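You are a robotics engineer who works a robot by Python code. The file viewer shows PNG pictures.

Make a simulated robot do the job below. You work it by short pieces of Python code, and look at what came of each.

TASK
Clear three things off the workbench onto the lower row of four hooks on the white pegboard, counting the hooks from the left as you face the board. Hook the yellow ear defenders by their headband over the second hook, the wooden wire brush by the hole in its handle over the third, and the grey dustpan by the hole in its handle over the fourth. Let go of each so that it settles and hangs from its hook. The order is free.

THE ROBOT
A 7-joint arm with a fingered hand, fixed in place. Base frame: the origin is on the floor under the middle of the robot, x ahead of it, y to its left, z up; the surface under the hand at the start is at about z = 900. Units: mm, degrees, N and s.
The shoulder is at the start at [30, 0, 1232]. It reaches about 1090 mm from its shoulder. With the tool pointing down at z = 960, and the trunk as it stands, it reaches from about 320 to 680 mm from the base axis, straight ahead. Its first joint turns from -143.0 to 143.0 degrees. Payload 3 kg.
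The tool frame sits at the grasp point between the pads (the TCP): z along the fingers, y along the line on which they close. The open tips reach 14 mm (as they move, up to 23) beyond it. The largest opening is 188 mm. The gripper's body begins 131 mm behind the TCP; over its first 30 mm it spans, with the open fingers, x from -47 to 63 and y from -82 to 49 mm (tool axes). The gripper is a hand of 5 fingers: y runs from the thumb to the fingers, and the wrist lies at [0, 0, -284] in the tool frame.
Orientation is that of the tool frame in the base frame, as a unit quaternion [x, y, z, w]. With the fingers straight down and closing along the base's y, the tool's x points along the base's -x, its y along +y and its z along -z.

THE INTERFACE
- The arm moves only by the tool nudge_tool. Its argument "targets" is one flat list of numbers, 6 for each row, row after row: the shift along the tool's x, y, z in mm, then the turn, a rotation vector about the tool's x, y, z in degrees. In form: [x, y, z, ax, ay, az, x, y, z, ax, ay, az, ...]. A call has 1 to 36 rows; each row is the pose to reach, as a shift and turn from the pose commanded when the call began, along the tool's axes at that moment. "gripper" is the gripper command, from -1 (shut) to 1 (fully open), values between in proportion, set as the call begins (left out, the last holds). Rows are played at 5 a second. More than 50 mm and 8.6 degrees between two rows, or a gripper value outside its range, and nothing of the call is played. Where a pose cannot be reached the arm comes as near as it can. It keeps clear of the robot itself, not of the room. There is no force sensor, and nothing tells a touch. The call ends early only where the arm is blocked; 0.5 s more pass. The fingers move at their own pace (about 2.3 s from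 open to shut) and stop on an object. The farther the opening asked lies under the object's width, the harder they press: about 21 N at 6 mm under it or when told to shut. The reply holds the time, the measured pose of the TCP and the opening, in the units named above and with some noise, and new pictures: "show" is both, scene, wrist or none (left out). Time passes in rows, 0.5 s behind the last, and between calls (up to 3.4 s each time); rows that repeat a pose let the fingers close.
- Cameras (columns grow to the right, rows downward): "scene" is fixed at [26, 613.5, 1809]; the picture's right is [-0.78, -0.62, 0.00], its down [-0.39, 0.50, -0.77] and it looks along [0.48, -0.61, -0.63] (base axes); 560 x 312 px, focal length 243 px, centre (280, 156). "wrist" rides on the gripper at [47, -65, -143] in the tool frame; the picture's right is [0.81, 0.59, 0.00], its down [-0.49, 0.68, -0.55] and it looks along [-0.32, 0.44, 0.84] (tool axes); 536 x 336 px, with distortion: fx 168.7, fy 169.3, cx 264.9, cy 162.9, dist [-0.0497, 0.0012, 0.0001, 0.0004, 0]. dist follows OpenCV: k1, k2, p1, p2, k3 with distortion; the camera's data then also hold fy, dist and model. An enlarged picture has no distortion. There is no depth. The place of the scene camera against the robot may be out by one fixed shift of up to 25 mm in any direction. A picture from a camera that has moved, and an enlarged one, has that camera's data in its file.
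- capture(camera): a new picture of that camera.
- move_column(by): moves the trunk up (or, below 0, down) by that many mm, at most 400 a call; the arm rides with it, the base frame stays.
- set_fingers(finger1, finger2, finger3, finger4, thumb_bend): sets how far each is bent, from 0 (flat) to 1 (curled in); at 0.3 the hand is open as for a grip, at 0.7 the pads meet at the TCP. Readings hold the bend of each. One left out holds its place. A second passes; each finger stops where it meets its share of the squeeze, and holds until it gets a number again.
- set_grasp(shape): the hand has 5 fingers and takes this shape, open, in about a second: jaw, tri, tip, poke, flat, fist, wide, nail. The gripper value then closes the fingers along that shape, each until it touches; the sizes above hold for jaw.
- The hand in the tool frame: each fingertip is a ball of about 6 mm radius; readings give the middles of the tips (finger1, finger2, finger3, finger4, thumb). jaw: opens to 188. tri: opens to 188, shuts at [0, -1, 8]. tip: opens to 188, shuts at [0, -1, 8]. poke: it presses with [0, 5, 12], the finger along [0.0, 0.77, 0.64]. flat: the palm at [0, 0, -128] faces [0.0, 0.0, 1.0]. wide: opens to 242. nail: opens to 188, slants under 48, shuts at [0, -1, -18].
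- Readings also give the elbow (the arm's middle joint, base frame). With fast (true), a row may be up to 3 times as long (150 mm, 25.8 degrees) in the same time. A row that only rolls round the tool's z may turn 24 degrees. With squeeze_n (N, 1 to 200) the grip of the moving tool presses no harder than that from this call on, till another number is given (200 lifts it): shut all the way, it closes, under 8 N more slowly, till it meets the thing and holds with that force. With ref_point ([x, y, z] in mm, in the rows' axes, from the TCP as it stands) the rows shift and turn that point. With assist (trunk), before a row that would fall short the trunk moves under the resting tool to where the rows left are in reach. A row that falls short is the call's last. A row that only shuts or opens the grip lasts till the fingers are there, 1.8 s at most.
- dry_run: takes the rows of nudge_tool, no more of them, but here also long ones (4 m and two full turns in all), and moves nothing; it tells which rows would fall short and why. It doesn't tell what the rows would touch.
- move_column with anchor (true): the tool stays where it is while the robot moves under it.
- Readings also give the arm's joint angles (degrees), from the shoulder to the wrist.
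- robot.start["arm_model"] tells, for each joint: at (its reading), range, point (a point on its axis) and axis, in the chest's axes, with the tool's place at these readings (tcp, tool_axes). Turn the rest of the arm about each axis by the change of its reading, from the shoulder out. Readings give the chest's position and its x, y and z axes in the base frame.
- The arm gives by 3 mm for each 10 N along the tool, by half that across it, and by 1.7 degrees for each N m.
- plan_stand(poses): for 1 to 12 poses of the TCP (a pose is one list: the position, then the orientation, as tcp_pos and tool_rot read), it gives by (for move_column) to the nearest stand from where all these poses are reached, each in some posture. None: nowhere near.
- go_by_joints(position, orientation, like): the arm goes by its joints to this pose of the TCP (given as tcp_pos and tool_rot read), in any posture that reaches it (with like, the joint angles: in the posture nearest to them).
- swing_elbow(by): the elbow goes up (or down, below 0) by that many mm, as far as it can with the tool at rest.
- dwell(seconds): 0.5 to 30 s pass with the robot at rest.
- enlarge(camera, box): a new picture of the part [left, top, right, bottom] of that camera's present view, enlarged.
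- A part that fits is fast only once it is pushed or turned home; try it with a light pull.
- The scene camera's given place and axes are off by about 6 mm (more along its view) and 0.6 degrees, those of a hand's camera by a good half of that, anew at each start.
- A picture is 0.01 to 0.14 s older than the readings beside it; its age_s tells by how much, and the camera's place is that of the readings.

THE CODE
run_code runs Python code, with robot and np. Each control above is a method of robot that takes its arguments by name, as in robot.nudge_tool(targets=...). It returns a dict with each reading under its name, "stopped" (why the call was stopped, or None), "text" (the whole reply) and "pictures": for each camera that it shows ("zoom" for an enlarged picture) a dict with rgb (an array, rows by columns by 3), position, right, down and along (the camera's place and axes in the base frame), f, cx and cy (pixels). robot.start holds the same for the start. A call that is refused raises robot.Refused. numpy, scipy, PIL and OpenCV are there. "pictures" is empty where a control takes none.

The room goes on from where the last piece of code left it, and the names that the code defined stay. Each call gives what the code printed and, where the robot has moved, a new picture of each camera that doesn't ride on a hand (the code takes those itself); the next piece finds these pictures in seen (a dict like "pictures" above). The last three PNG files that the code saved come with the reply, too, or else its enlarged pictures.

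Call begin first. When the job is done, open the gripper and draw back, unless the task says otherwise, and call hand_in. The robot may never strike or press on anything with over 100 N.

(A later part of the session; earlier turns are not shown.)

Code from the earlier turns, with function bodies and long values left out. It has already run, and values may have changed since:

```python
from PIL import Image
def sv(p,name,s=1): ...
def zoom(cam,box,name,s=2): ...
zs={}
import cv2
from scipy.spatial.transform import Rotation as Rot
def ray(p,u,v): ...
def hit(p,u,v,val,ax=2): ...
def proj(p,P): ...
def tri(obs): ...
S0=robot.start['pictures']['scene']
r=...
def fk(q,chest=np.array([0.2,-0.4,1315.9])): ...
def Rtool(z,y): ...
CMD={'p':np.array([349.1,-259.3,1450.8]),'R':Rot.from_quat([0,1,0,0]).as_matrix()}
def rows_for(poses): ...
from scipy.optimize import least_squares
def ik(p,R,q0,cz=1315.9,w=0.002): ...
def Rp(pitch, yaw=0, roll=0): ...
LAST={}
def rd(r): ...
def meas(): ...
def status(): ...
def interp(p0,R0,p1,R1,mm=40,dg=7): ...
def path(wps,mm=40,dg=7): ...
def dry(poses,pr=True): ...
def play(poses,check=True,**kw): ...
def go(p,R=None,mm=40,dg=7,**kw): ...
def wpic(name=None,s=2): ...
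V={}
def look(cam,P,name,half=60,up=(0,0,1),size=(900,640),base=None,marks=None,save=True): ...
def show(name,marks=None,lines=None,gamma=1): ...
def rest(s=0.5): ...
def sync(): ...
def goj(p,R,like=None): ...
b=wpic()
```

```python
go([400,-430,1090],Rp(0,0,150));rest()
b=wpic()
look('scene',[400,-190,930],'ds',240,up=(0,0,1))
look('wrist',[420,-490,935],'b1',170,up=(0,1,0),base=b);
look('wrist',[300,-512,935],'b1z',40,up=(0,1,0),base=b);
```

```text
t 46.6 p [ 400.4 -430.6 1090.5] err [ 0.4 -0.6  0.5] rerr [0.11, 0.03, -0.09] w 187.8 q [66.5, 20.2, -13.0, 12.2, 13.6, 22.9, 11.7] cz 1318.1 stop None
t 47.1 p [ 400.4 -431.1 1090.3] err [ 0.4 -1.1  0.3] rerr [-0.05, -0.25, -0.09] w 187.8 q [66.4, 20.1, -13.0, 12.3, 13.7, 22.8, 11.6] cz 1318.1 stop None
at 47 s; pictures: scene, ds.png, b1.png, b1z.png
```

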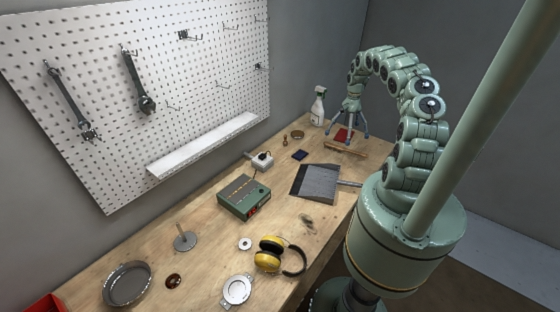

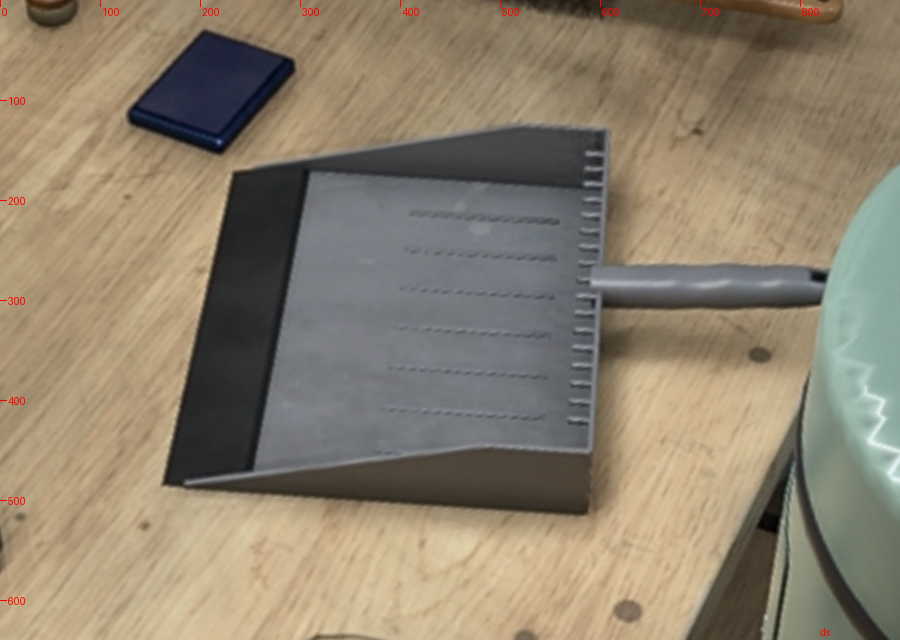

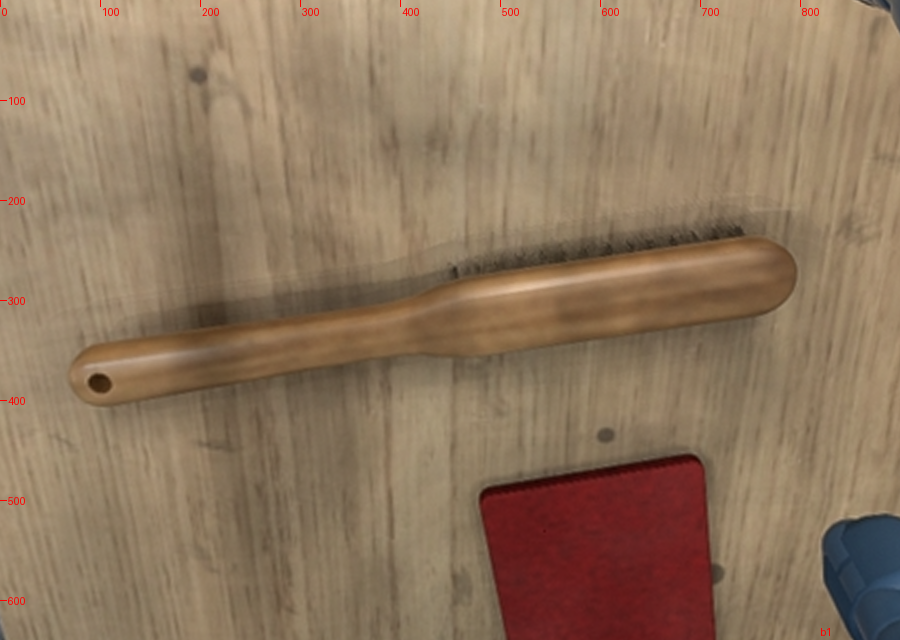

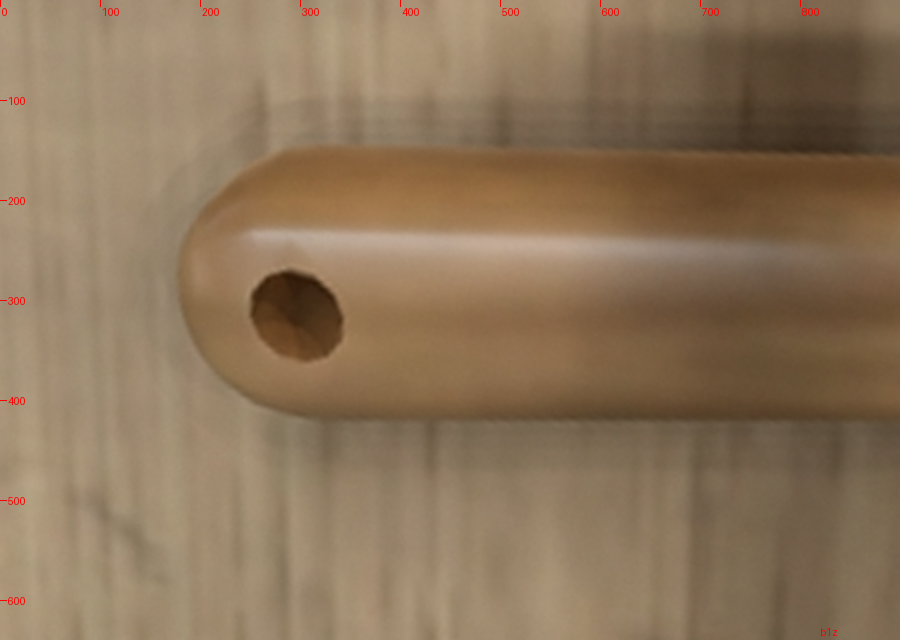

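```python
go([350,-480,1070],Rp(0,0,20));rest()
b=wpic('w.png')
look('wrist',[420,-490,935],'b2',190,up=(0,1,0),base=b);
look('wrist',[290,-512,935],'b2z',30,up=(0,1,0),base=b);
```

```text
t 51.4 p [ 349.9 -480.  1071.2] err [-0.1  0.   1.2] rerr [0.15, 0.21, 0.08] w 187.8 q [91.4, 23.0, -24.4, 6.8, 16.0, 25.9, -118.1] cz 1315.4 stop None
t 51.9 p [ 350.7 -479.3 1071.7] err [0.7 0.7 1.7] rerr [0.13, 0.09, -0.04] w 187.8 q [91.4, 23.0, -24.4, 6.8, 16.0, 25.9, -118.0] cz 1315.4 stop None
at 52 s; pictures: scene, w.png, b2.png, b2z.png
```

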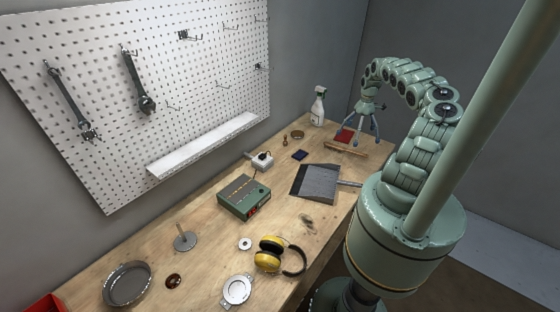

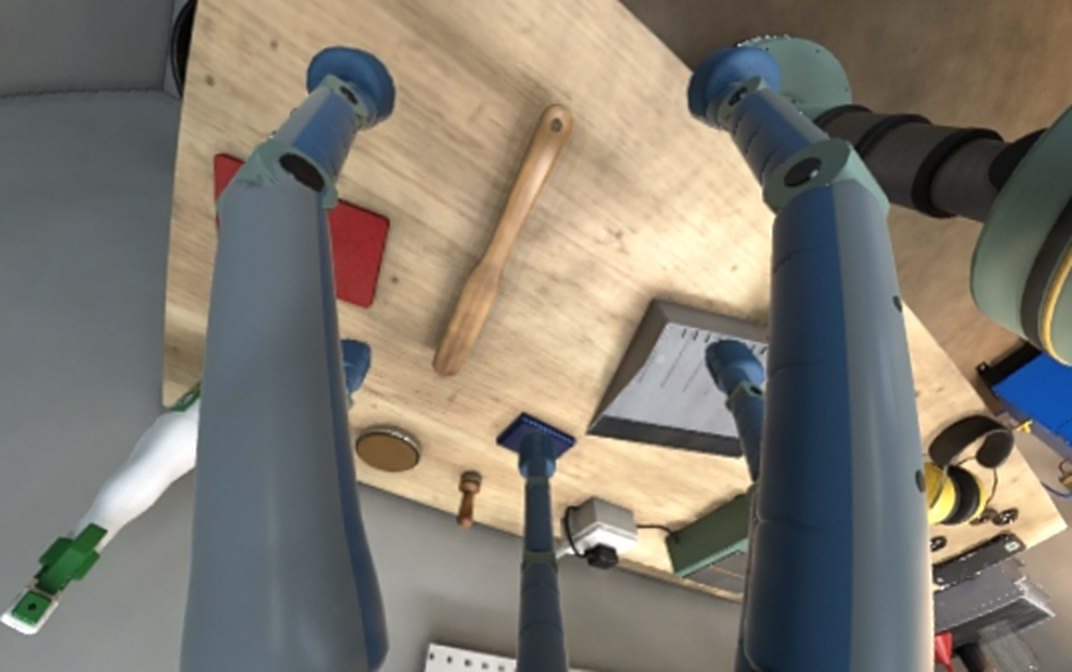

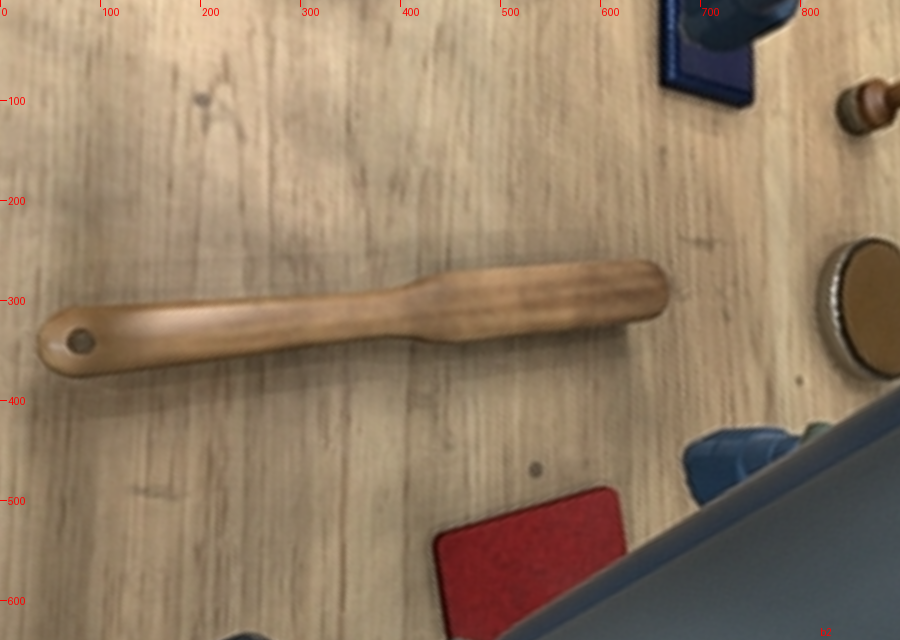

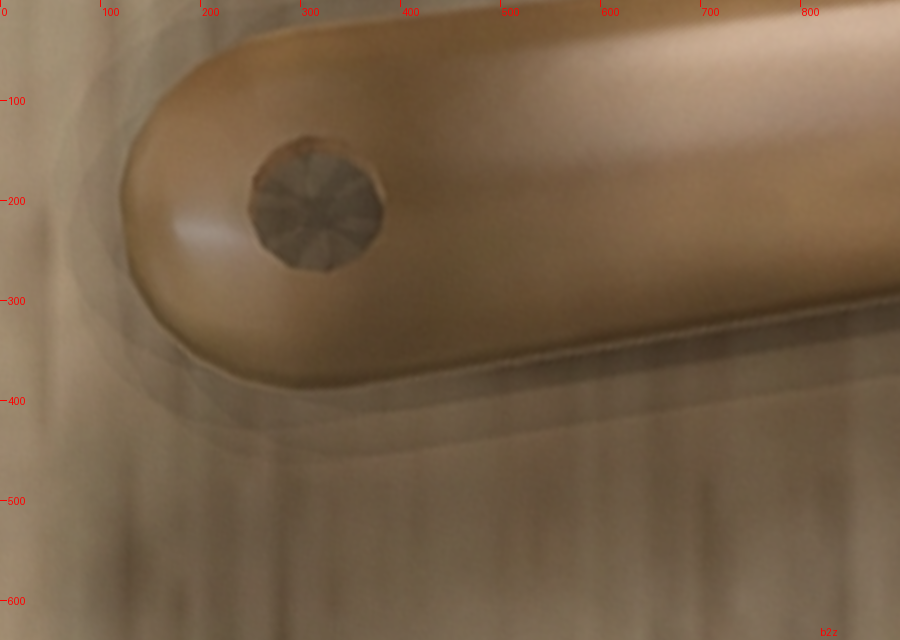

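```python
zs['f'].update(cam='scene',base=S0);V['zf']=zs['f']
OBS={
'h3tip':dict(h3a=(288,375),h3b=(123,354),h3d=(574,277),h3e=(672,222),h3s=(554,296)),
'h3bend':dict(h3a=(317,491),h3b=(178,465),h3d=(543,376),h3e=(616,338),h3s=(530,356)),
'h3root':dict(h3a=(505,440),h3b=(572,438),h3d=(349,201),h3e=(236,253),h3s=(341,281)),
'h2tip':dict(h2a=(215,344),h2e=(561,296),h2s=(527,315)),
'h2bend':dict(h2a=(254,434),h2e=(535,396),h2s=(510,372)),
'h2root':dict(h2a=(501,418),h2e=(381,199),h2s=(376,267)),
'h4Ltip':dict(h4b=(115,451),h4c=(608,452),h4d=(664,238),h4s=(577,296)),
'h4Rtip':dict(h4b=(259,485),h4c=(740,419),h4d=(747,204),h4s=(644,271)),
'h4Lbend':dict(h4b=(163,550),h4c=(566,555),h4d=(620,341),h4s=(548,363)),
'h4Rbend':dict(h4b=(301,586),h4c=(696,520),h4d=(702,306),h4s=(614,336)),
'h4Lroot':dict(h4b=(445,398),h4c=(275,425),h4s=(285,303)),
'h4Rroot':dict(h4b=(563,423),h4c=(390,399),h4s=(352,277)),
'kA':dict(e1=(825,349),e2=(883,393),es=(790,390)),
'kB':dict(e1=(832,514),es=(806,546)),
'kC':dict(e1=(277,584),es=(308,539)),
'screw':dict(e1=(5,183),e2=(155,254),es=(106,146)),
'wireL':dict(e1=(184,350),e2=(193,357),es=(318,235)),
'wireR':dict(e1=(569,171),e2=(490,201),es=(594,146)),
'kD':dict(d1=(219,491),d1h=(496,592),d2h=(512,574),d3h=(649,476)),
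'kE':dict(d1=(143,69),ds=(627,611)),
'kE2':dict(d3h=(429,267),ds=(760,354)),
'kH':dict(b1=(198,75),b2=(202,100),ds=(697,131)),
'bhole':dict(b1=(99,383),b1z=(296,316),b2=(81,341),b2z=(317,204),zf=(400,209.5)),
'kG':dict(b1=(606,435),b2=(535,469),zf=(230,139)),
'lipL':dict(d1=(537,99),ds=(163,485)),'lipR':dict(d1=(659,436),ds=(233,172)),
'backL':dict(d1=(218,121),ds=(592,450)),'backR':dict(d1=(370,585),ds=(609,129)),
'dhole':dict(d1h=(97,436),d2h=(157,384),d2z=(502,230),d3h=(221,394)),
}
for k in ('kD','kE','kE2','kH','kG'):
    print(k,[hit(V[n],*uv,900) for n,uv in OBS[k].items()])
```

```text
kD [array([ 279.5, -285.7,  900. ]), array([ 279.8, -285.7,  900. ]), array([ 284.9, -282.7,  900. ]), array([ 288. , -292.7,  900. ])]
kE [array([222.2, -47.1, 900. ]), array([248.7, -70.4, 900. ])]
kE2 [array([ 230.7, -246.6,  900. ]), array([ 248.9, -264.7,  900. ])]
kH [array([ 328.3, -404.9,  900. ]), array([ 321.1, -398.3,  900. ]), array([ 346.3, -426.1,  900. ])]
kG [array([ 492.1, -565.2,  900. ]), array([ 483.6, -557. ,  900. ]), array([ 508.2, -584.8,  900. ])]
at 52 s; pictures: none, as the robot has not moved
```

```python
CAL={'wrist':np.zeros(6),'scene':np.zeros(6)}
def cor(v,c=None,extra=None):
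    b=v['base'];c=CAL[v['cam']] if c is None else c
    Rb=np.array([b['right'],b['down'],b['along']]).T
    U,_,Vt=np.linalg.svd(Rb);Rb=U@Vt
    dR=Rb@Rot.from_rotvec(np.radians(c[3:])).as_matrix()@Rb.T
    pos=np.asarray(v['position'])+Rb@c[:3]
    if extra is not None:
        dR=Rot.from_rotvec(np.radians(extra[3:])).as_matrix()@dR;pos=pos+extra[:3]
    o=dict(v);o.update(position=pos,right=dR@v['right'],down=dR@v['down'],along=dR@v['along']);return o
def bundle(sp=0.5,sr=0.08,pr=True):
    keys=list(OBS);names=sorted({n for o in OBS.values() for n in o})
    grp={};gi={}
    for n in names:
        if V[n]['cam']=='wrist':
            k=tuple(np.round(V[n]['position']/3));gi[n]=grp.setdefault(k,len(grp))
    X0=np.array([tri([(cor(V[n]),*uv) for n,uv in OBS[k].items()])[0] for k in keys])
    ng=len(grp)
    def res(x,det=False):
        cw,cs=x[:6],x[6:12];ex=x[12:12+6*ng].reshape(-1,6);X=x[12+6*ng:].reshape(-1,3)
        C={n:(cor(V[n],cw,ex[gi[n]]) if V[n]['cam']=='wrist' else cor(V[n],cs)) for n in names}
        r=[];D={}
        for k,P in zip(keys,X):
            for n,uv in OBS[k].items():
                c=C[n];e=(proj(c,P)-uv);mm=e*np.linalg.norm(P-c['position'])/c['f']
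                s=np.hypot(2.0*np.linalg.norm(P-c['position'])/c['f'],0.2)
                r+=list(mm/s);D.setdefault(k,[]).append((n,round(float(np.linalg.norm(mm)),1)))
        r+=list(cw/[3,3,3,.4,.4,.4])+list(cs/[18,18,18,.6,.6,.6])+list((ex/[sp,sp,sp,sr,sr,sr]).ravel())
        return (D,X,ex) if det else np.array(r)
    s=least_squares(res,np.r_[CAL['wrist'],CAL['scene'],np.zeros(6*ng),X0.ravel()],loss='soft_l1',f_scale=2,max_nfev=25)
    CAL['wrist'],CAL['scene']=s.x[:6],s.x[6:12]
    D,X,ex=res(s.x,True)
    if pr:
        print('cost',s.cost,np.round(CAL['wrist'],2).tolist(),np.round(CAL['scene'],2).tolist())
        for k,P in zip(keys,X):print(k,P,D[k])
        print(np.round(ex*[1,1,1,10,10,10],2))
    return dict(zip(keys,X))
PT=bundle()
```

```text
cost 40.23132068191637 [-2.91, 1.93, 6.0, 0.36, -0.42, -0.25] [3.37, 16.44, 9.78, 0.06, 0.4, 0.01]
h3tip [ 737.7   17.1 1403. ] [('h3a', 0.1), ('h3b', 0.1), ('h3d', 0.1), ('h3e', 0.2), ('h3s', 0.6)]
h3bend [ 746.3   16.9 1385.4] [('h3a', 0.2), ('h3b', 0.1), ('h3d', 0.1), ('h3e', 0.1), ('h3s', 0.4)]
h3root [ 815.4   16.9 1381. ] [('h3a', 0.4), ('h3b', 0.2), ('h3d', 0.3), ('h3e', 0.1), ('h3s', 0.8)]
h2tip [ 736.9  243.4 1402.3] [('h2a', 0.2), ('h2e', 0.2), ('h2s', 0.4)]
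h2bend [ 745.9  243.1 1384.3] [('h2a', 0.2), ('h2e', 0.2), ('h2s', 0.3)]
h2root [ 813.8  243.4 1381. ] [('h2a', 0.1), ('h2e', 0.3), ('h2s', 0.4)]
h4Ltip [ 729.2 -224.1 1404.1] [('h4b', 0.3), ('h4c', 0.2), ('h4d', 0.1), ('h4s', 0.1)]
h4Rtip [ 729.1 -246.2 1404.1] [('h4b', 0.2), ('h4c', 0.2), ('h4d', 0.2), ('h4s', 0.1)]
h4Lbend [ 737.2 -224.5 1386.9] [('h4b', 0.2), ('h4c', 0.4), ('h4d', 0.4), ('h4s', 0.2)]
h4Rbend [ 737.1 -246.5 1386.9] [('h4b', 0.0), ('h4c', 0.1), ('h4d', 0.3), ('h4s', 0.3)]
h4Lroot [ 815.  -224.3 1381.8] [('h4b', 0.3), ('h4c', 0.3), ('h4s', 0.1)]
h4Rroot [ 815.  -246.5 1382. ] [('h4b', 0.1), ('h4c', 0.3), ('h4s', 0.4)]
kA [290.9 100.6 912.6] [('e1', 0.4), ('e2', 0.0), ('es', 0.4)]
kB [231.7  96.2 912.7] [('e1', 0.3), ('es', 0.3)]
kC [218.3 292.3 914.3] [('e1', 0.1), ('es', 0.2)]
screw [346.8 370.1 923. ] [('e1', 0.2), ('e2', 0.2), ('es', 0.3)]
wireL [303.  315.9 983.6] [('e1', 0.5), ('e2', 0.8), ('es', 0.4)]
wireR [348.5 215.4 982.9] [('e1', 0.6), ('e2', 0.3), ('es', 0.6)]
kD [ 284.9 -288.4  905.8] [('d1', 0.3), ('d1h', 0.2), ('d2h', 0.2), ('d3h', 0.3)]
kE [231.  -56.8 907.2] [('d1', 2.2), ('ds', 1.4)]
kE2 [ 231.2 -241.9  911. ] [('d3h', 0.1), ('ds', 0.6)]
kH [ 325.4 -405.4  906.5] [('b1', 0.2), ('b2', 0.2), ('ds', 0.8)]
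bhole [ 286.8 -507.6  947.3] [('b1', 0.2), ('b1z', 0.1), ('b2', 0.2), ('b2z', 0.1), ('zf', 1.8)]
kG [ 482.6 -558.6  907.7] [('b1', 0.5), ('b2', 0.6), ('zf', 0.6)]
lipL [472.5 -32.8 907.7] [('d1', 0.3), ('ds', 0.2)]
lipR [ 553.7 -256.7  908.7] [('d1', 0.3), ('ds', 0.3)]
backL [ 272.2 -104.9  954.3] [('d1', 0.3), ('ds', 0.2)]
backR [ 355.  -330.8  954.7] [('d1', 0.5), ('ds', 0.7)]
dhole [ 206.9 -256.3  965.5] [('d1h', 0.3), ('d2h', 0.2), ('d2z', 0.1), ('d3h', 0.2)]
[[ 0.2 -0.1 -0.1  0.  -0.3  0.1]
 [-0.1  0.2  0.1  0.2 -0.   0. ]
 [-0.1  0.3  0.   0.6  0.2 -0.2]
 [-0.1  0.3  0.   0.3  0.1 -0. ]
 [ 0.3 -0.4  0.1 -0.6 -0.3  0.4]
 [-0.9 -0.6  0.2 -0.8  1.2 -0.3]
 [ 0.3  0.2  0.2  0.4 -0.4 -0.2]
 [-0.1  0.2  0.3  0.5 -0.3  0.5]
 [ 0.3  0.   0.2 -0.4 -0.4  0.2]
 [ 0.2  0.3  0.5  0.1 -0.1  0.3]
 [ 0.4  0.2 -0.2  0.2 -0.2  1.2]
 [-1.3 -1.1 -0.4 -0.1  0.4 -2.3]]
at 52 s; pictures: none, as the robot has not moved
```

```python
goj([450,50,1300],Rp(40,0,0));
FT={}
for bnd in (0,0.15,0.3,0.4,0.5,0.55,0.6,0.65):
    r=rd(robot.set_fingers(finger1=bnd,finger2=bnd,finger3=bnd,finger4=bnd,thumb_bend=bnd));r=rd(robot.dwell(seconds=0.5))
    FT[bnd]=np.array(r['fingertips']);print(bnd,r['bend'],r['width'],r['fingertips'])
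    if bnd==0.6:
        wpic('w.png');look('scene',CMD['p']-CMD['R'][:,2]*50,'hand',150)
r=rd(robot.set_grasp(shape='tri'));print(r['bend'],r['fingertips'])
r=rd(robot.nudge_tool(targets=[0]*6,gripper=-0.7));r=rd(robot.dwell(seconds=1.5));print(r['bend'],r['width'],r['fingertips'])
wpic('w2.png');
```

```text
like [ -9.1   8.9  -7.   30.5   0.9  -2.5 -71.2] 0.009023606932517301
Traceback (most recent call last):
  File "code23", line 2, in <module>
    goj([450,50,1300],Rp(40,0,0));
    ~~~^^^^^^^^^^^^^^^^^^^^^^^^^^
  File "code16", line 12, in goj
    r=rd(robot.go_by_joints(position=[float(x) for x in p],orientation=[float(x) for x in Rot.from_matrix(R).as_quat()],like=[float(x) for x in like]))
         ~~~~~~~~~~~~~~~~~~^^^^^^^^^^^^^^^^^^^^^^^^^^^^^^^^^^^^^^^^^^^^^^^^^^^^^^^^^^^^^^^^^^^^^^^^^^^^^^^^^^^^^^^^^^^^^^^^^^^^^^^^^^^^^^^^^^^^^^^^^^^
Refused: it found no way there; nothing moved
at 52 s; pictures: scene
```

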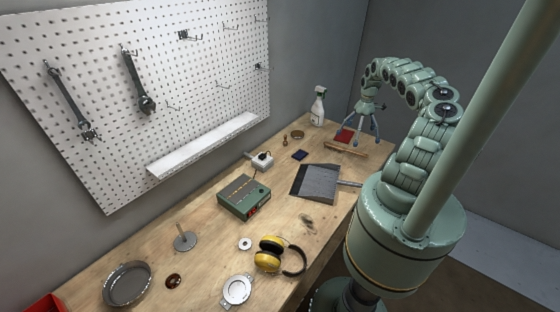

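```python
ok=play(path([([380,-420,1220],Rp(0,0,20)),([480,-150,1280],Rp(25,0,20)),([480,50,1280],Rp(35,0,0))]))
FT={}
if ok:
  for bnd in (0,0.15,0.3,0.4,0.5,0.55,0.6,0.65):
    r=rd(robot.set_fingers(finger1=bnd,finger2=bnd,finger3=bnd,finger4=bnd,thumb_bend=bnd));r=rd(robot.dwell(seconds=0.5))
    FT[bnd]=np.array(r['fingertips']);print(bnd,r['bend'],r['width'],r['fingertips'])
    if bnd==0.6:
        wpic('w.png');look('scene',CMD['p']-CMD['R'][:,2]*50,'hand',150)
  r=rd(robot.set_grasp(shape='tri'));print(r['bend'],r['fingertips'])
  r=rd(robot.nudge_tool(targets=[0]*6,gripper=-0.7));r=rd(robot.dwell(seconds=1.5));print(r['bend'],r['width'],r['fingertips'])
  wpic('w2.png');
```

```text
t 57.6 p [ 480.6   49.3 1281.1] err [ 0.6 -0.7  1.1] rerr [0.11, -0.02, 0.03] w 187.8 q [-10.5, -1.3, -6.1, 34.6, 22.8, 3.9, -97.3] cz 1319.0 stop None
0 [0.0, 0.01, 0.01, 0.0, 0.0] 151.7 [[136.6, -43.8, -17.3], [85.1, 115.3, -17.0], [-83.2, 115.3, -17.7], [-136.1, -44.3, -16.2], [0.3, -139.7, -16.7]]
0.15 [0.15, 0.15, 0.15, 0.15, 0.08] 128.7 [[116.6, -37.6, -3.7], [71.9, 98.5, -2.8], [-72.7, 99.1, -2.6], [-117.0, -38.5, -2.7], [0.3, -121.7, -3.9]]
0.3 [0.3, 0.3, 0.3, 0.3, 0.28] 102.6 [[94.9, -30.9, 7.7], [59.0, 80.5, 7.3], [-58.3, 81.2, 8.3], [-95.0, -31.5, 8.6], [-0.6, -100.3, 6.9]]
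0.4 [0.4, 0.4, 0.4, 0.4, 0.36] 83.7 [[73.3, -23.9, 7.7], [45.7, 62.0, 7.4], [-46.3, 63.5, 7.9], [-72.8, -24.5, 7.9], [0.3, -90.9, 8.0]]
0.5 [0.5, 0.5, 0.5, 0.5, 0.5] 47.5 [[50.5, -17.1, 7.9], [32.0, 43.7, 7.8], [-31.4, 42.3, 8.0], [-51.3, -17.2, 8.0], [0.4, -53.1, 8.1]]
0.55 [0.55, 0.55, 0.55, 0.55, 0.55] 34.1 [[39.8, -13.5, 7.7], [25.0, 34.1, 7.8], [-24.3, 34.2, 7.8], [-40.3, -13.2, 8.0], [0.1, -42.5, 7.4]]
0.6 [0.6, 0.6, 0.6, 0.6, 0.6] 20.5 [[29.5, -9.9, 8.2], [16.7, 23.4, 7.9], [-16.8, 25.0, 8.0], [-28.6, -9.1, 8.0], [-0.5, -29.4, 8.2]]
0.65 [0.65, 0.65, 0.65, 0.65, 0.65] 6.2 [[18.5, -5.9, 8.2], [10.8, 14.8, 7.5], [-11.3, 14.9, 8.3], [-18.4, -6.3, 7.9], [-0.3, -17.9, 8.4]]
[0.0, 0.3, 0.31, 0.0, 0.33] [[136.9, -43.4, -16.6], [59.6, 81.1, 8.1], [-58.9, 79.8, 8.1], [-136.9, -43.6, -17.6], [-0.2, -99.8, 8.0]]
[0.0, 0.64, 0.64, 0.02, 0.63] 30.5 [[137.6, -44.8, -18.7], [11.5, 16.3, 7.1], [-12.0, 15.8, 6.9], [-132.6, -43.2, -13.2], [-0.2, -21.1, 6.5]]
at 76 s; pictures: scene, w.png, hand.png, w2.png
```

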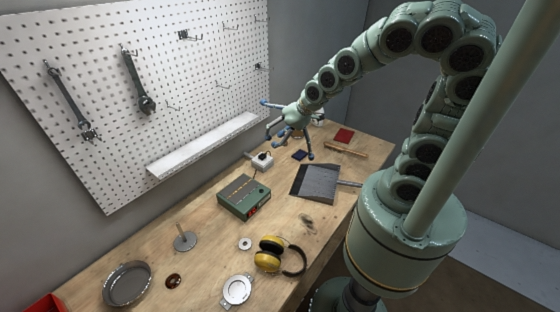

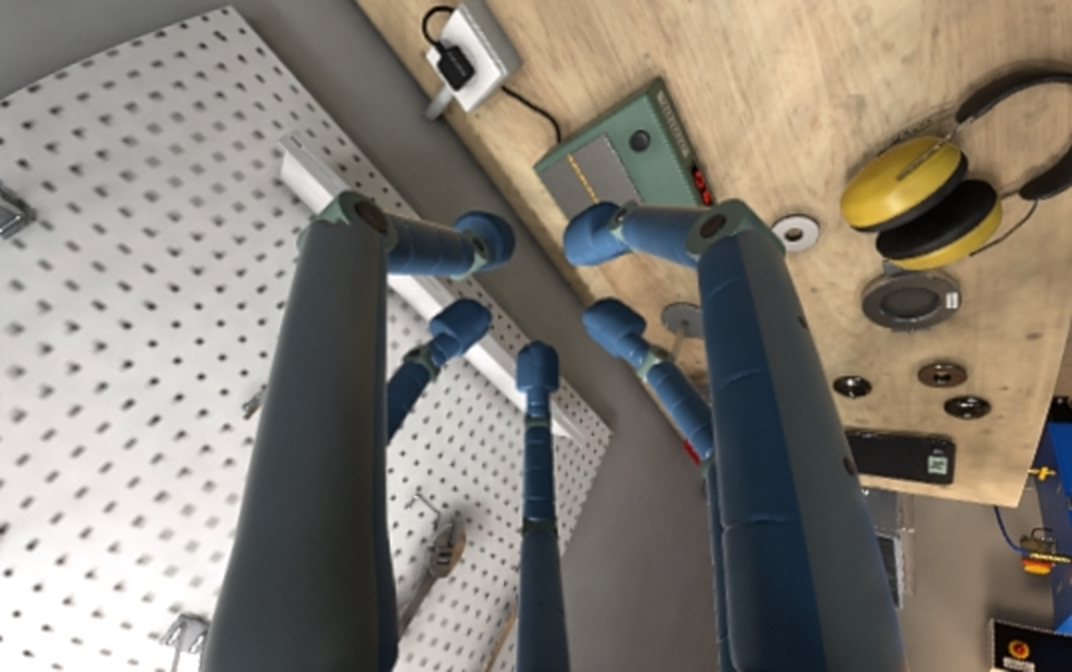

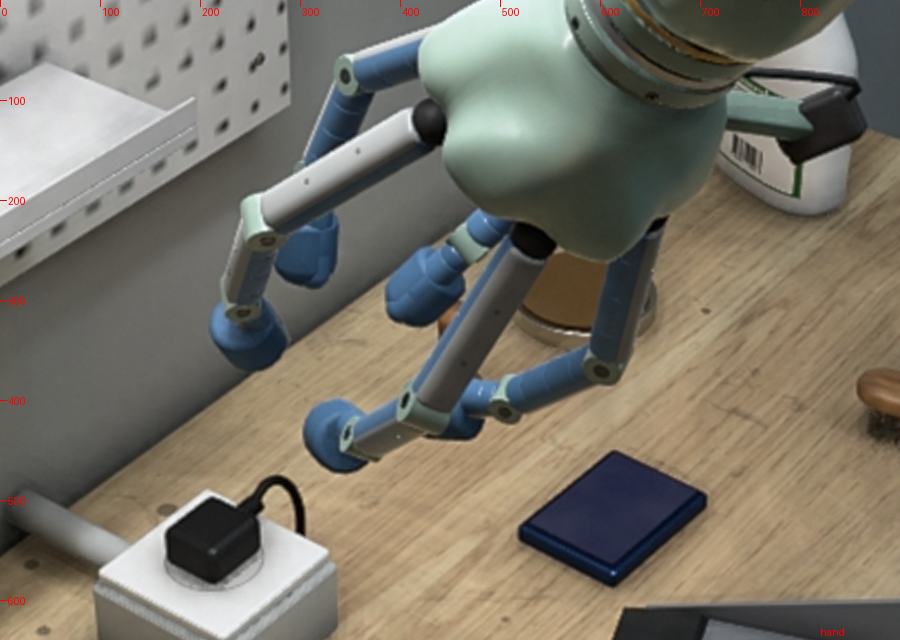

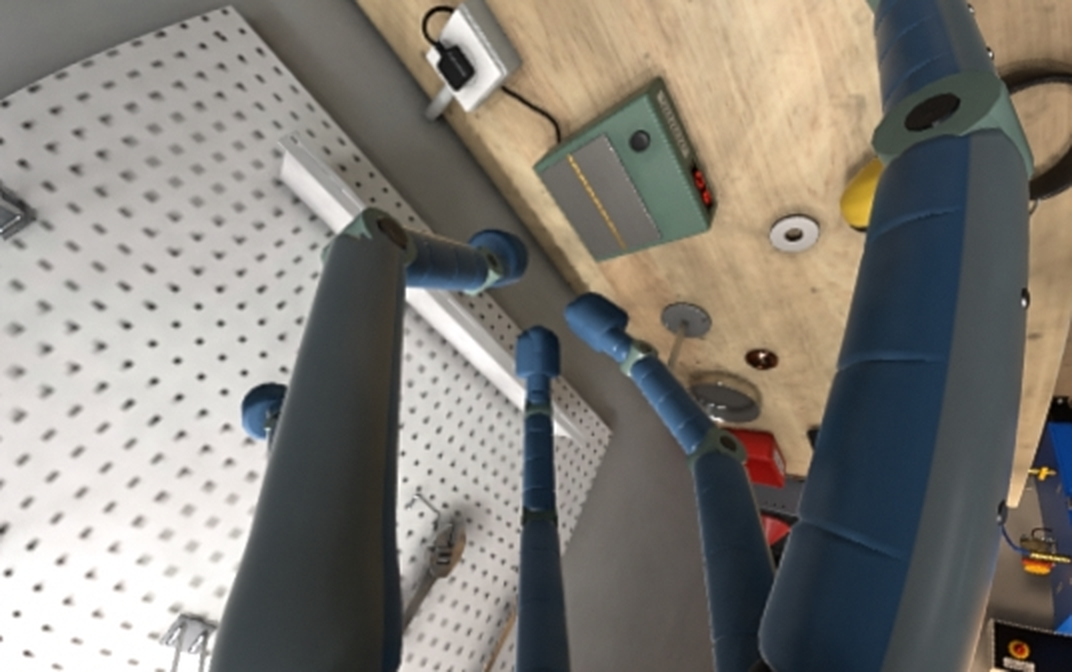

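```python
r=rd(robot.set_grasp(shape='jaw'));rest()
b=wpic()
look('wrist',[780,-110,1120],'sh1',130,base=b);
look('scene',[780,100,1120],'shs',420);
look('scene',[780,-110,1120],'shs2',130);
```

```text
t 77.6 p [ 480.6   49.2 1281.2] err [ 0.6 -0.8  1.2] rerr [0.11, -0.02, 0.03] w 187.9 q [-10.5, -1.3, -6.1, 34.6, 22.7, 3.9, -97.4] cz 1319.0 stop None
at 78 s; pictures: scene, sh1.png, shs.png, shs2.png
```

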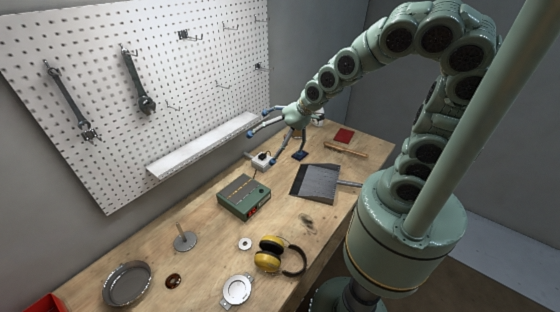

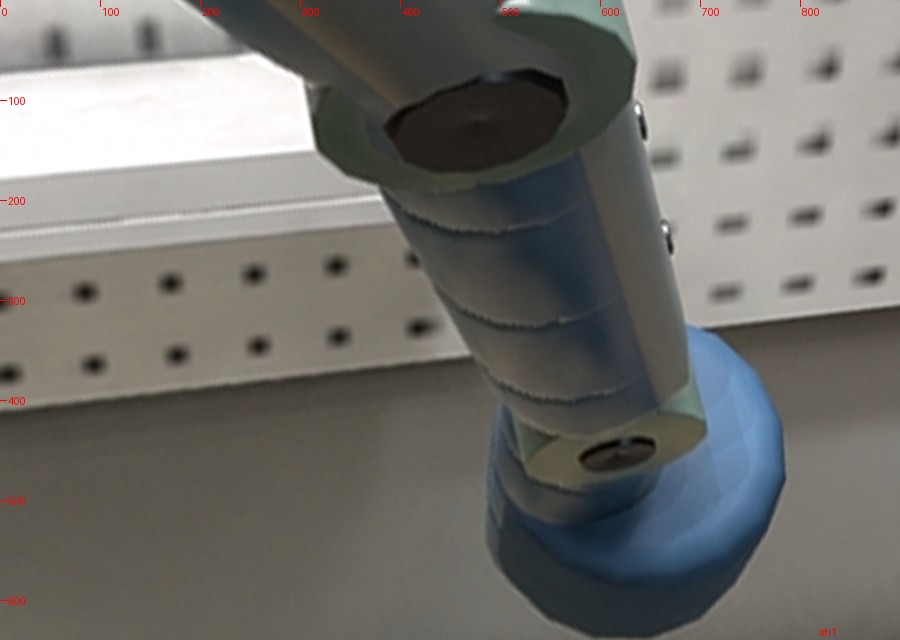

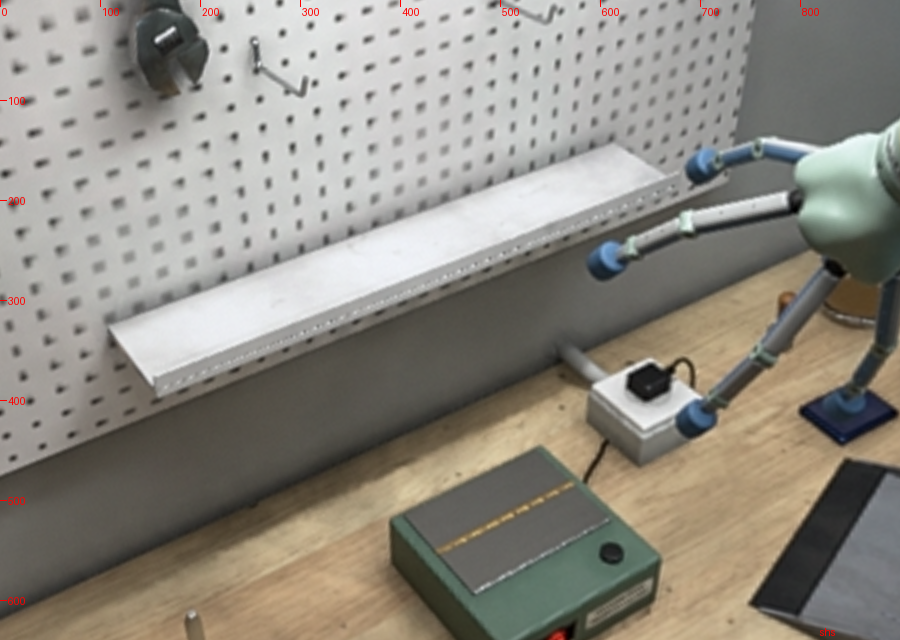

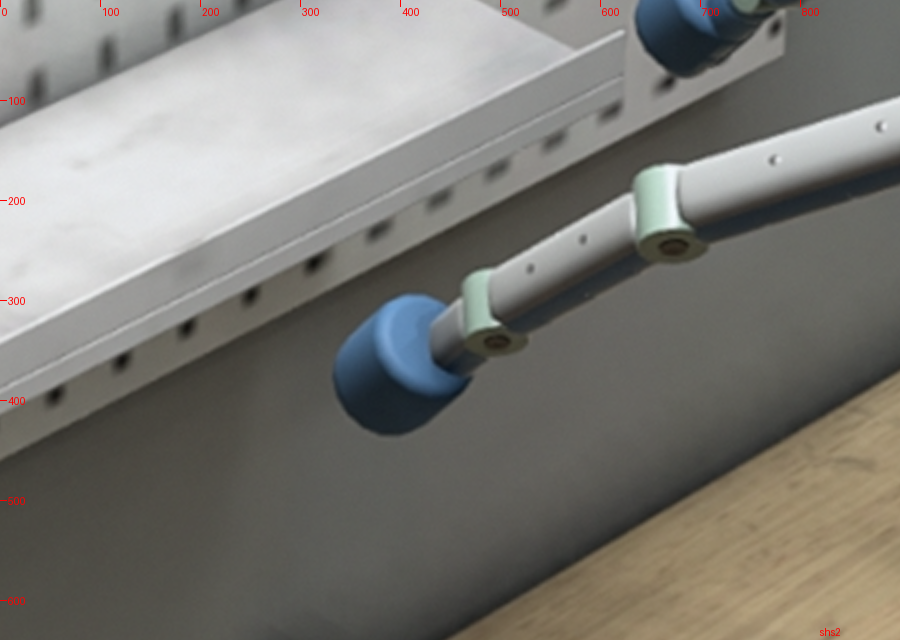

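```python
def C(n):return cor(V[n])
def T(*obs):
    X,e=tri([(C(n),u,v) for n,u,v in obs]);return X,e
c=C('shs')
a=hit(c,108,325,822,0);b_=hit(c,615,143,822,0);print('shelf back',a,b_)
print('front',hit(c,156,392,a[1],1),hit(c,155,375,a[1],1),hit(C('shs2'),623,31,b_[1],1),hit(C('shs2'),623,90,b_[1],1))
print('wrench bottom',hit(c,172,95,805,0), hit(C('h2s'),215,200,805,0))
print('band ends',T(('e1',291,515),('e2',305,504),('es',360,417)),T(('e1',607,355),('e2',578,380),('es',616,320)))
for z in (960,965,970):
    print(z,[hit(C('e2'),*uv,z) for uv in[(615,470),(590,570),(500,635),(370,615),(310,520)]])
    print(z,[hit(C('es'),*uv,z) for uv in[(640,410),(600,530),(500,572),(420,540),(370,430)]])
# top view of e1 and e2 rectified on z=950
def topview(n,z,cx,cy,half=130,S=640):
    c=C(n);g=np.linspace(-half,half,S);X,Y=np.meshgrid(cx-g,cy-g,indexing='ij')
    uv=proj(c,np.c_[X.ravel(),Y.ravel(),np.full(X.size,z)]).astype(np.float32)
    return cv2.remap(V[n]['rgb'],uv[:,0].reshape(S,S),uv[:,1].reshape(S,S),cv2.INTER_LINEAR)
im=np.hstack([topview('e1',949,300,250),topview('e2',949,300,250)])
Image.fromarray(im).save('top.png')
```

```text
shelf back [ 822.   393.2 1191.3] [ 822.  -142.3 1191.4]
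front [ 729.8  393.2 1185.5] [ 724.7  393.2 1205.8] [ 729.  -142.3 1204. ] [ 728.4 -142.3 1185.6]
wrench bottom [ 805.   318.1 1381. ] [ 805.   285.9 1409.4]
band ends (array([252.5, 289.1, 952.4]), array([0.8, 0.3, 0.6])) (array([296. , 194.2, 953.1]), array([1.9, 1.7, 1.3]))
960 [array([266.6, 181.6, 960. ]), array([236.1, 189.6, 960. ]), array([214.7, 218.1, 960. ]), array([218.2, 261.7, 960. ]), array([248. , 283.4, 960. ])]
960 [array([262.9, 187.9, 960. ]), array([219.4, 204.1, 960. ]), array([202.2, 241.4, 960. ]), array([210.7, 270.1, 960. ]), array([246.3, 287.9, 960. ])]
965 [array([266.9, 180.9, 965. ]), array([236.9, 188.8, 965. ]), array([215.9, 216.8, 965. ]), array([219.3, 259.7, 965. ]), array([248.7, 281.1, 965. ])]
965 [array([261.5, 190.4, 965. ]), array([218.2, 206.6, 965. ]), array([201.1, 243.6, 965. ]), array([209.6, 272.1, 965. ]), array([244.9, 289.8, 965. ])]
970 [array([267.2, 180.2, 970. ]), array([237.7, 188. , 970. ]), array([217. , 215.5, 970. ]), array([220.4, 257.8, 970. ]), array([249.3, 278.8, 970. ])]
970 [array([260., 193., 970.]), array([217. , 209.1, 970. ]), array([200. , 245.9, 970. ]), array([208.5, 274.2, 970. ]), array([243.6, 291.8, 970. ])]
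at 78 s; pictures: top.png
```

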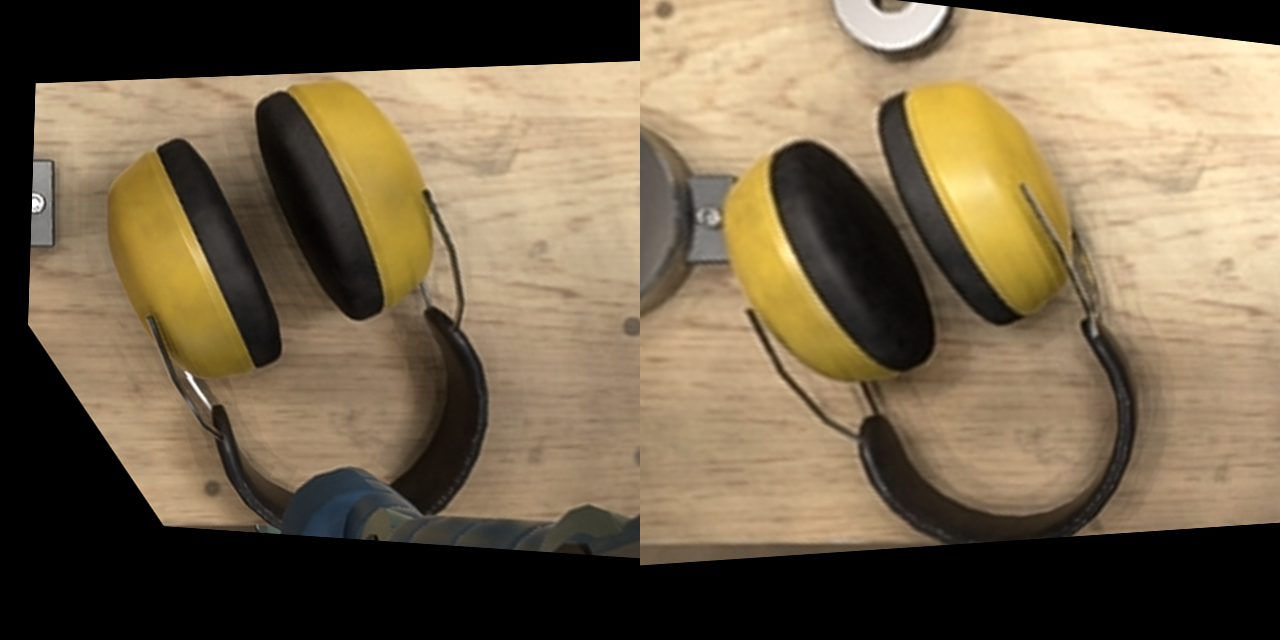

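```python
def fine(p,R,n=3,tol=0.6,rtol=0.2):
    p=np.asarray(p,float)
    for i in range(n):
        rd(robot.dwell(seconds=0.5))
        mp,mR=meas();e=p-mp;er=Rot.from_matrix(R@mR.T).as_rotvec()
        if np.linalg.norm(e)<tol and np.degrees(np.linalg.norm(er))<rtol:break
        if np.linalg.norm(e)>8:print('large error',e);break
        tp,tR=CMD['p']+0.8*e,Rot.from_rotvec(0.8*er).as_matrix()@CMD['R']
        rd(robot.nudge_tool(targets=rows_for([(tp,tR)])));CMD['p'],CMD['R']=tp,tR
    rd(robot.dwell(seconds=0.5));mp,mR=meas()
    print('fine: at',mp,'err',mp-p,np.round(Rot.from_matrix(mR@R.T).as_rotvec(degrees=True),2).tolist(),'cmd off',CMD['p']-p)
RE=Rp(0,24.4,0);PE=np.array([339.5,270.5,953])
print(dry(path([([400,200,1150],RE),(PE+[0,0,70],RE),(PE,RE)])))
play(path([([400,200,1150],RE),(PE+[0,0,75],RE)]),gripper=0.8);rest();print(LAST['fingertips'])
b=wpic('w.png')
look('wrist',[320,262,950],'e3',150,up=(0.911,0.413,0),base=b,save=False)
V['e3'].update();
def showc(name,marks=None,lines=None,gamma=1):
    V['_'+name]=cor(V[name]);show('_'+name,marks,lines,gamma)
tips=np.array(LAST['fingertips'])
showc('e3',marks=np.vstack([PE+tips@RE.T,PE]))
look('scene',[320,262,980],'es2',190);
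```

```text
every row is in reach
every row is in reach
fingertips at the last pose, as now bent (base frame): [[266.0, 203.0, 945.0], [252.0, 320.0, 945.0], [360.0, 369.0, 945.0], [439.0, 281.0, 945.0], [381.0, 178.0, 945.0]]
t 80.2 p [ 337.   268.6 1028.1] err [-2.5 -1.9  0.1] rerr [-0.11, -0.02, -0.03] w 166.5 q [-35.5, 14.2, -10.0, 27.8, 31.8, 9.4, -93.7] cz 1318.8 stop None
t 80.7 p [ 337.3  269.  1028. ] err [-2.2 -1.5  0. ] rerr [0.0, 0.0, 0.09] w 166.5 q [-35.6, 14.2, -9.8, 27.8, 31.7, 9.3, -93.9] cz 1318.8 stop None
[[86.1, -27.8, 7.8], [52.9, 72.9, 8.2], [-53.9, 72.8, 7.6], [-86.3, -28.0, 8.6], [0.0, -90.5, 7.3]]
at 81 s; pictures: scene, w.png, _e3.png, es2.png
```

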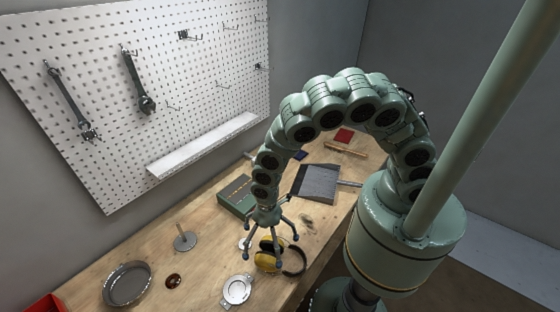

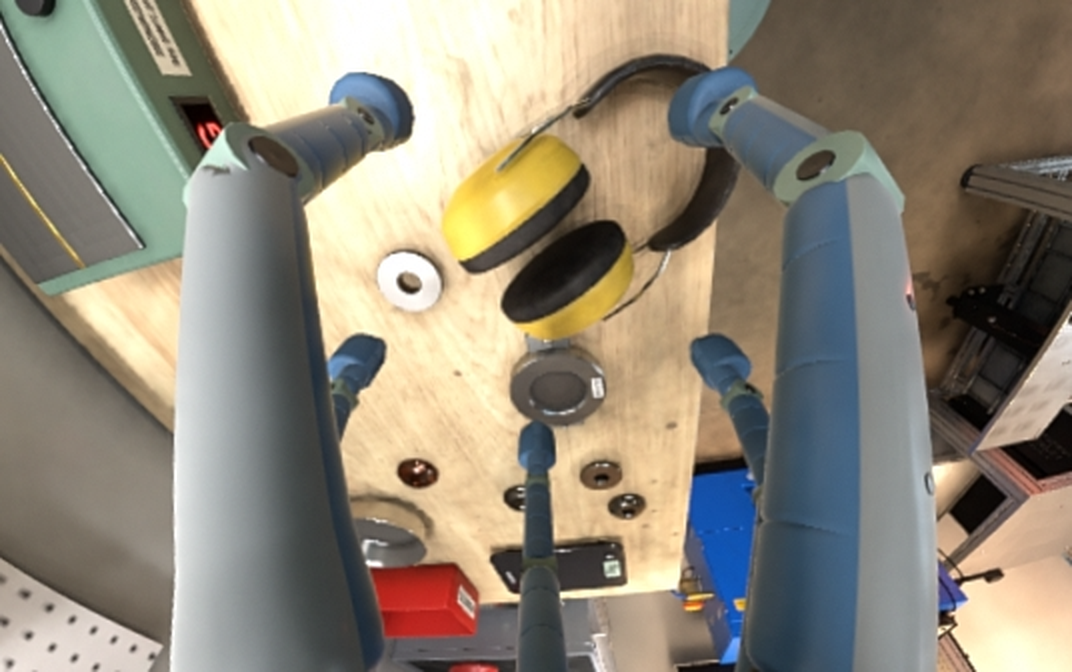

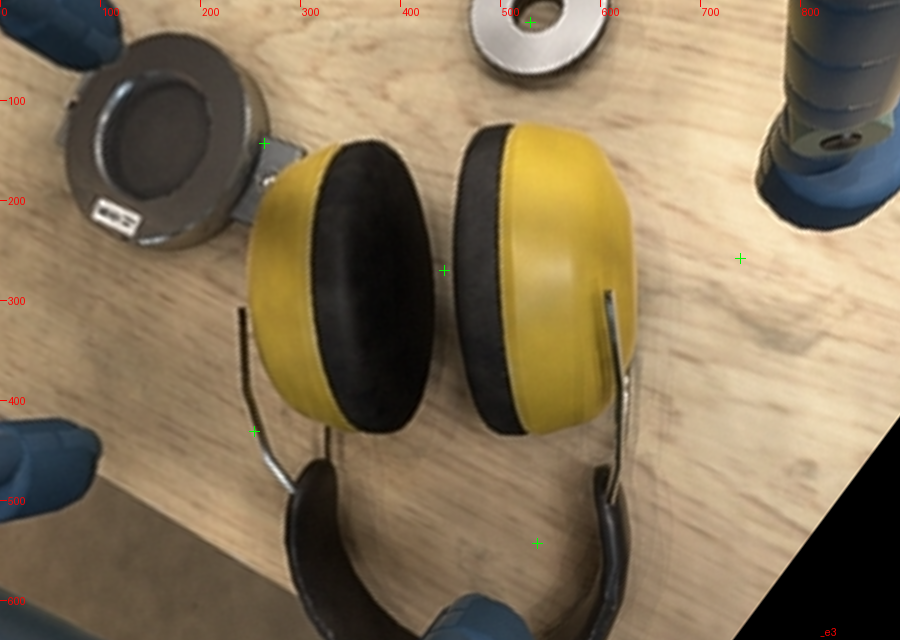

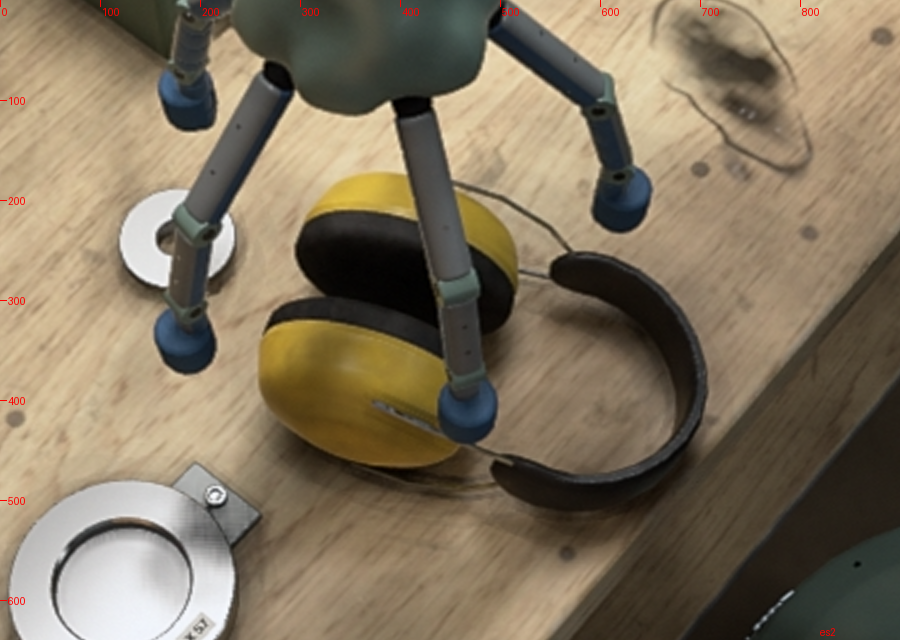

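```python
rd(robot.set_fingers(finger1=0.35,finger2=0.27,finger3=0.3,finger4=0.33,thumb_bend=0.33));print(LAST['fingertips'])
PE=np.array([338.0,271.5,953])
go(PE+[0,0,40],RE,mm=15);fine(PE+[0,0,40],RE,n=1)
go(CMD['p']+[0,0,-40],mm=10);rest();print(LAST['fingertips'])
look('scene',[320,262,960],'es2',170);wpic('w.png');
```

```text
[[83.8, -26.9, 8.3], [61.3, 83.4, 6.0], [-58.8, 80.6, 7.7], [-88.2, -29.5, 8.2], [0.0, -93.0, 6.5]]
t 82.8 p [337.  270.4 991.6] err [-1.  -1.1 -1.4] rerr [-0.11, -0.02, 0.09] w 91.8 q [-36.3, 16.1, -8.7, 27.7, 31.2, 7.5, -94.3] cz 1318.8 stop None
fine: at [337.7 271.2 995.3] err [-0.3 -0.3  2.3] [0.0, 0.0, 0.09] cmd off [0.6 0.9 1. ]
t 85.4 p [338.8 272.8 955. ] err [0.2 0.4 1. ] rerr [-0.11, -0.02, 0.27] w 91.4 q [-36.3, 18.4, -8.1, 27.0, 30.6, 6.0, -94.1] cz 1318.8 stop None
t 85.9 p [338.9 273.  955. ] err [0.3 0.6 1. ] rerr [0.0, 0.0, 0.27] w 90.9 q [-36.4, 18.3, -7.9, 27.1, 30.6, 6.0, -94.2] cz 1318.8 stop None
[[82.3, -26.5, 7.3], [60.8, 85.1, 6.1], [-59.3, 80.9, 7.9], [-88.2, -29.5, 8.2], [-0.1, -93.0, 8.2]]
at 86 s; pictures: scene, es2.png, w.png
```

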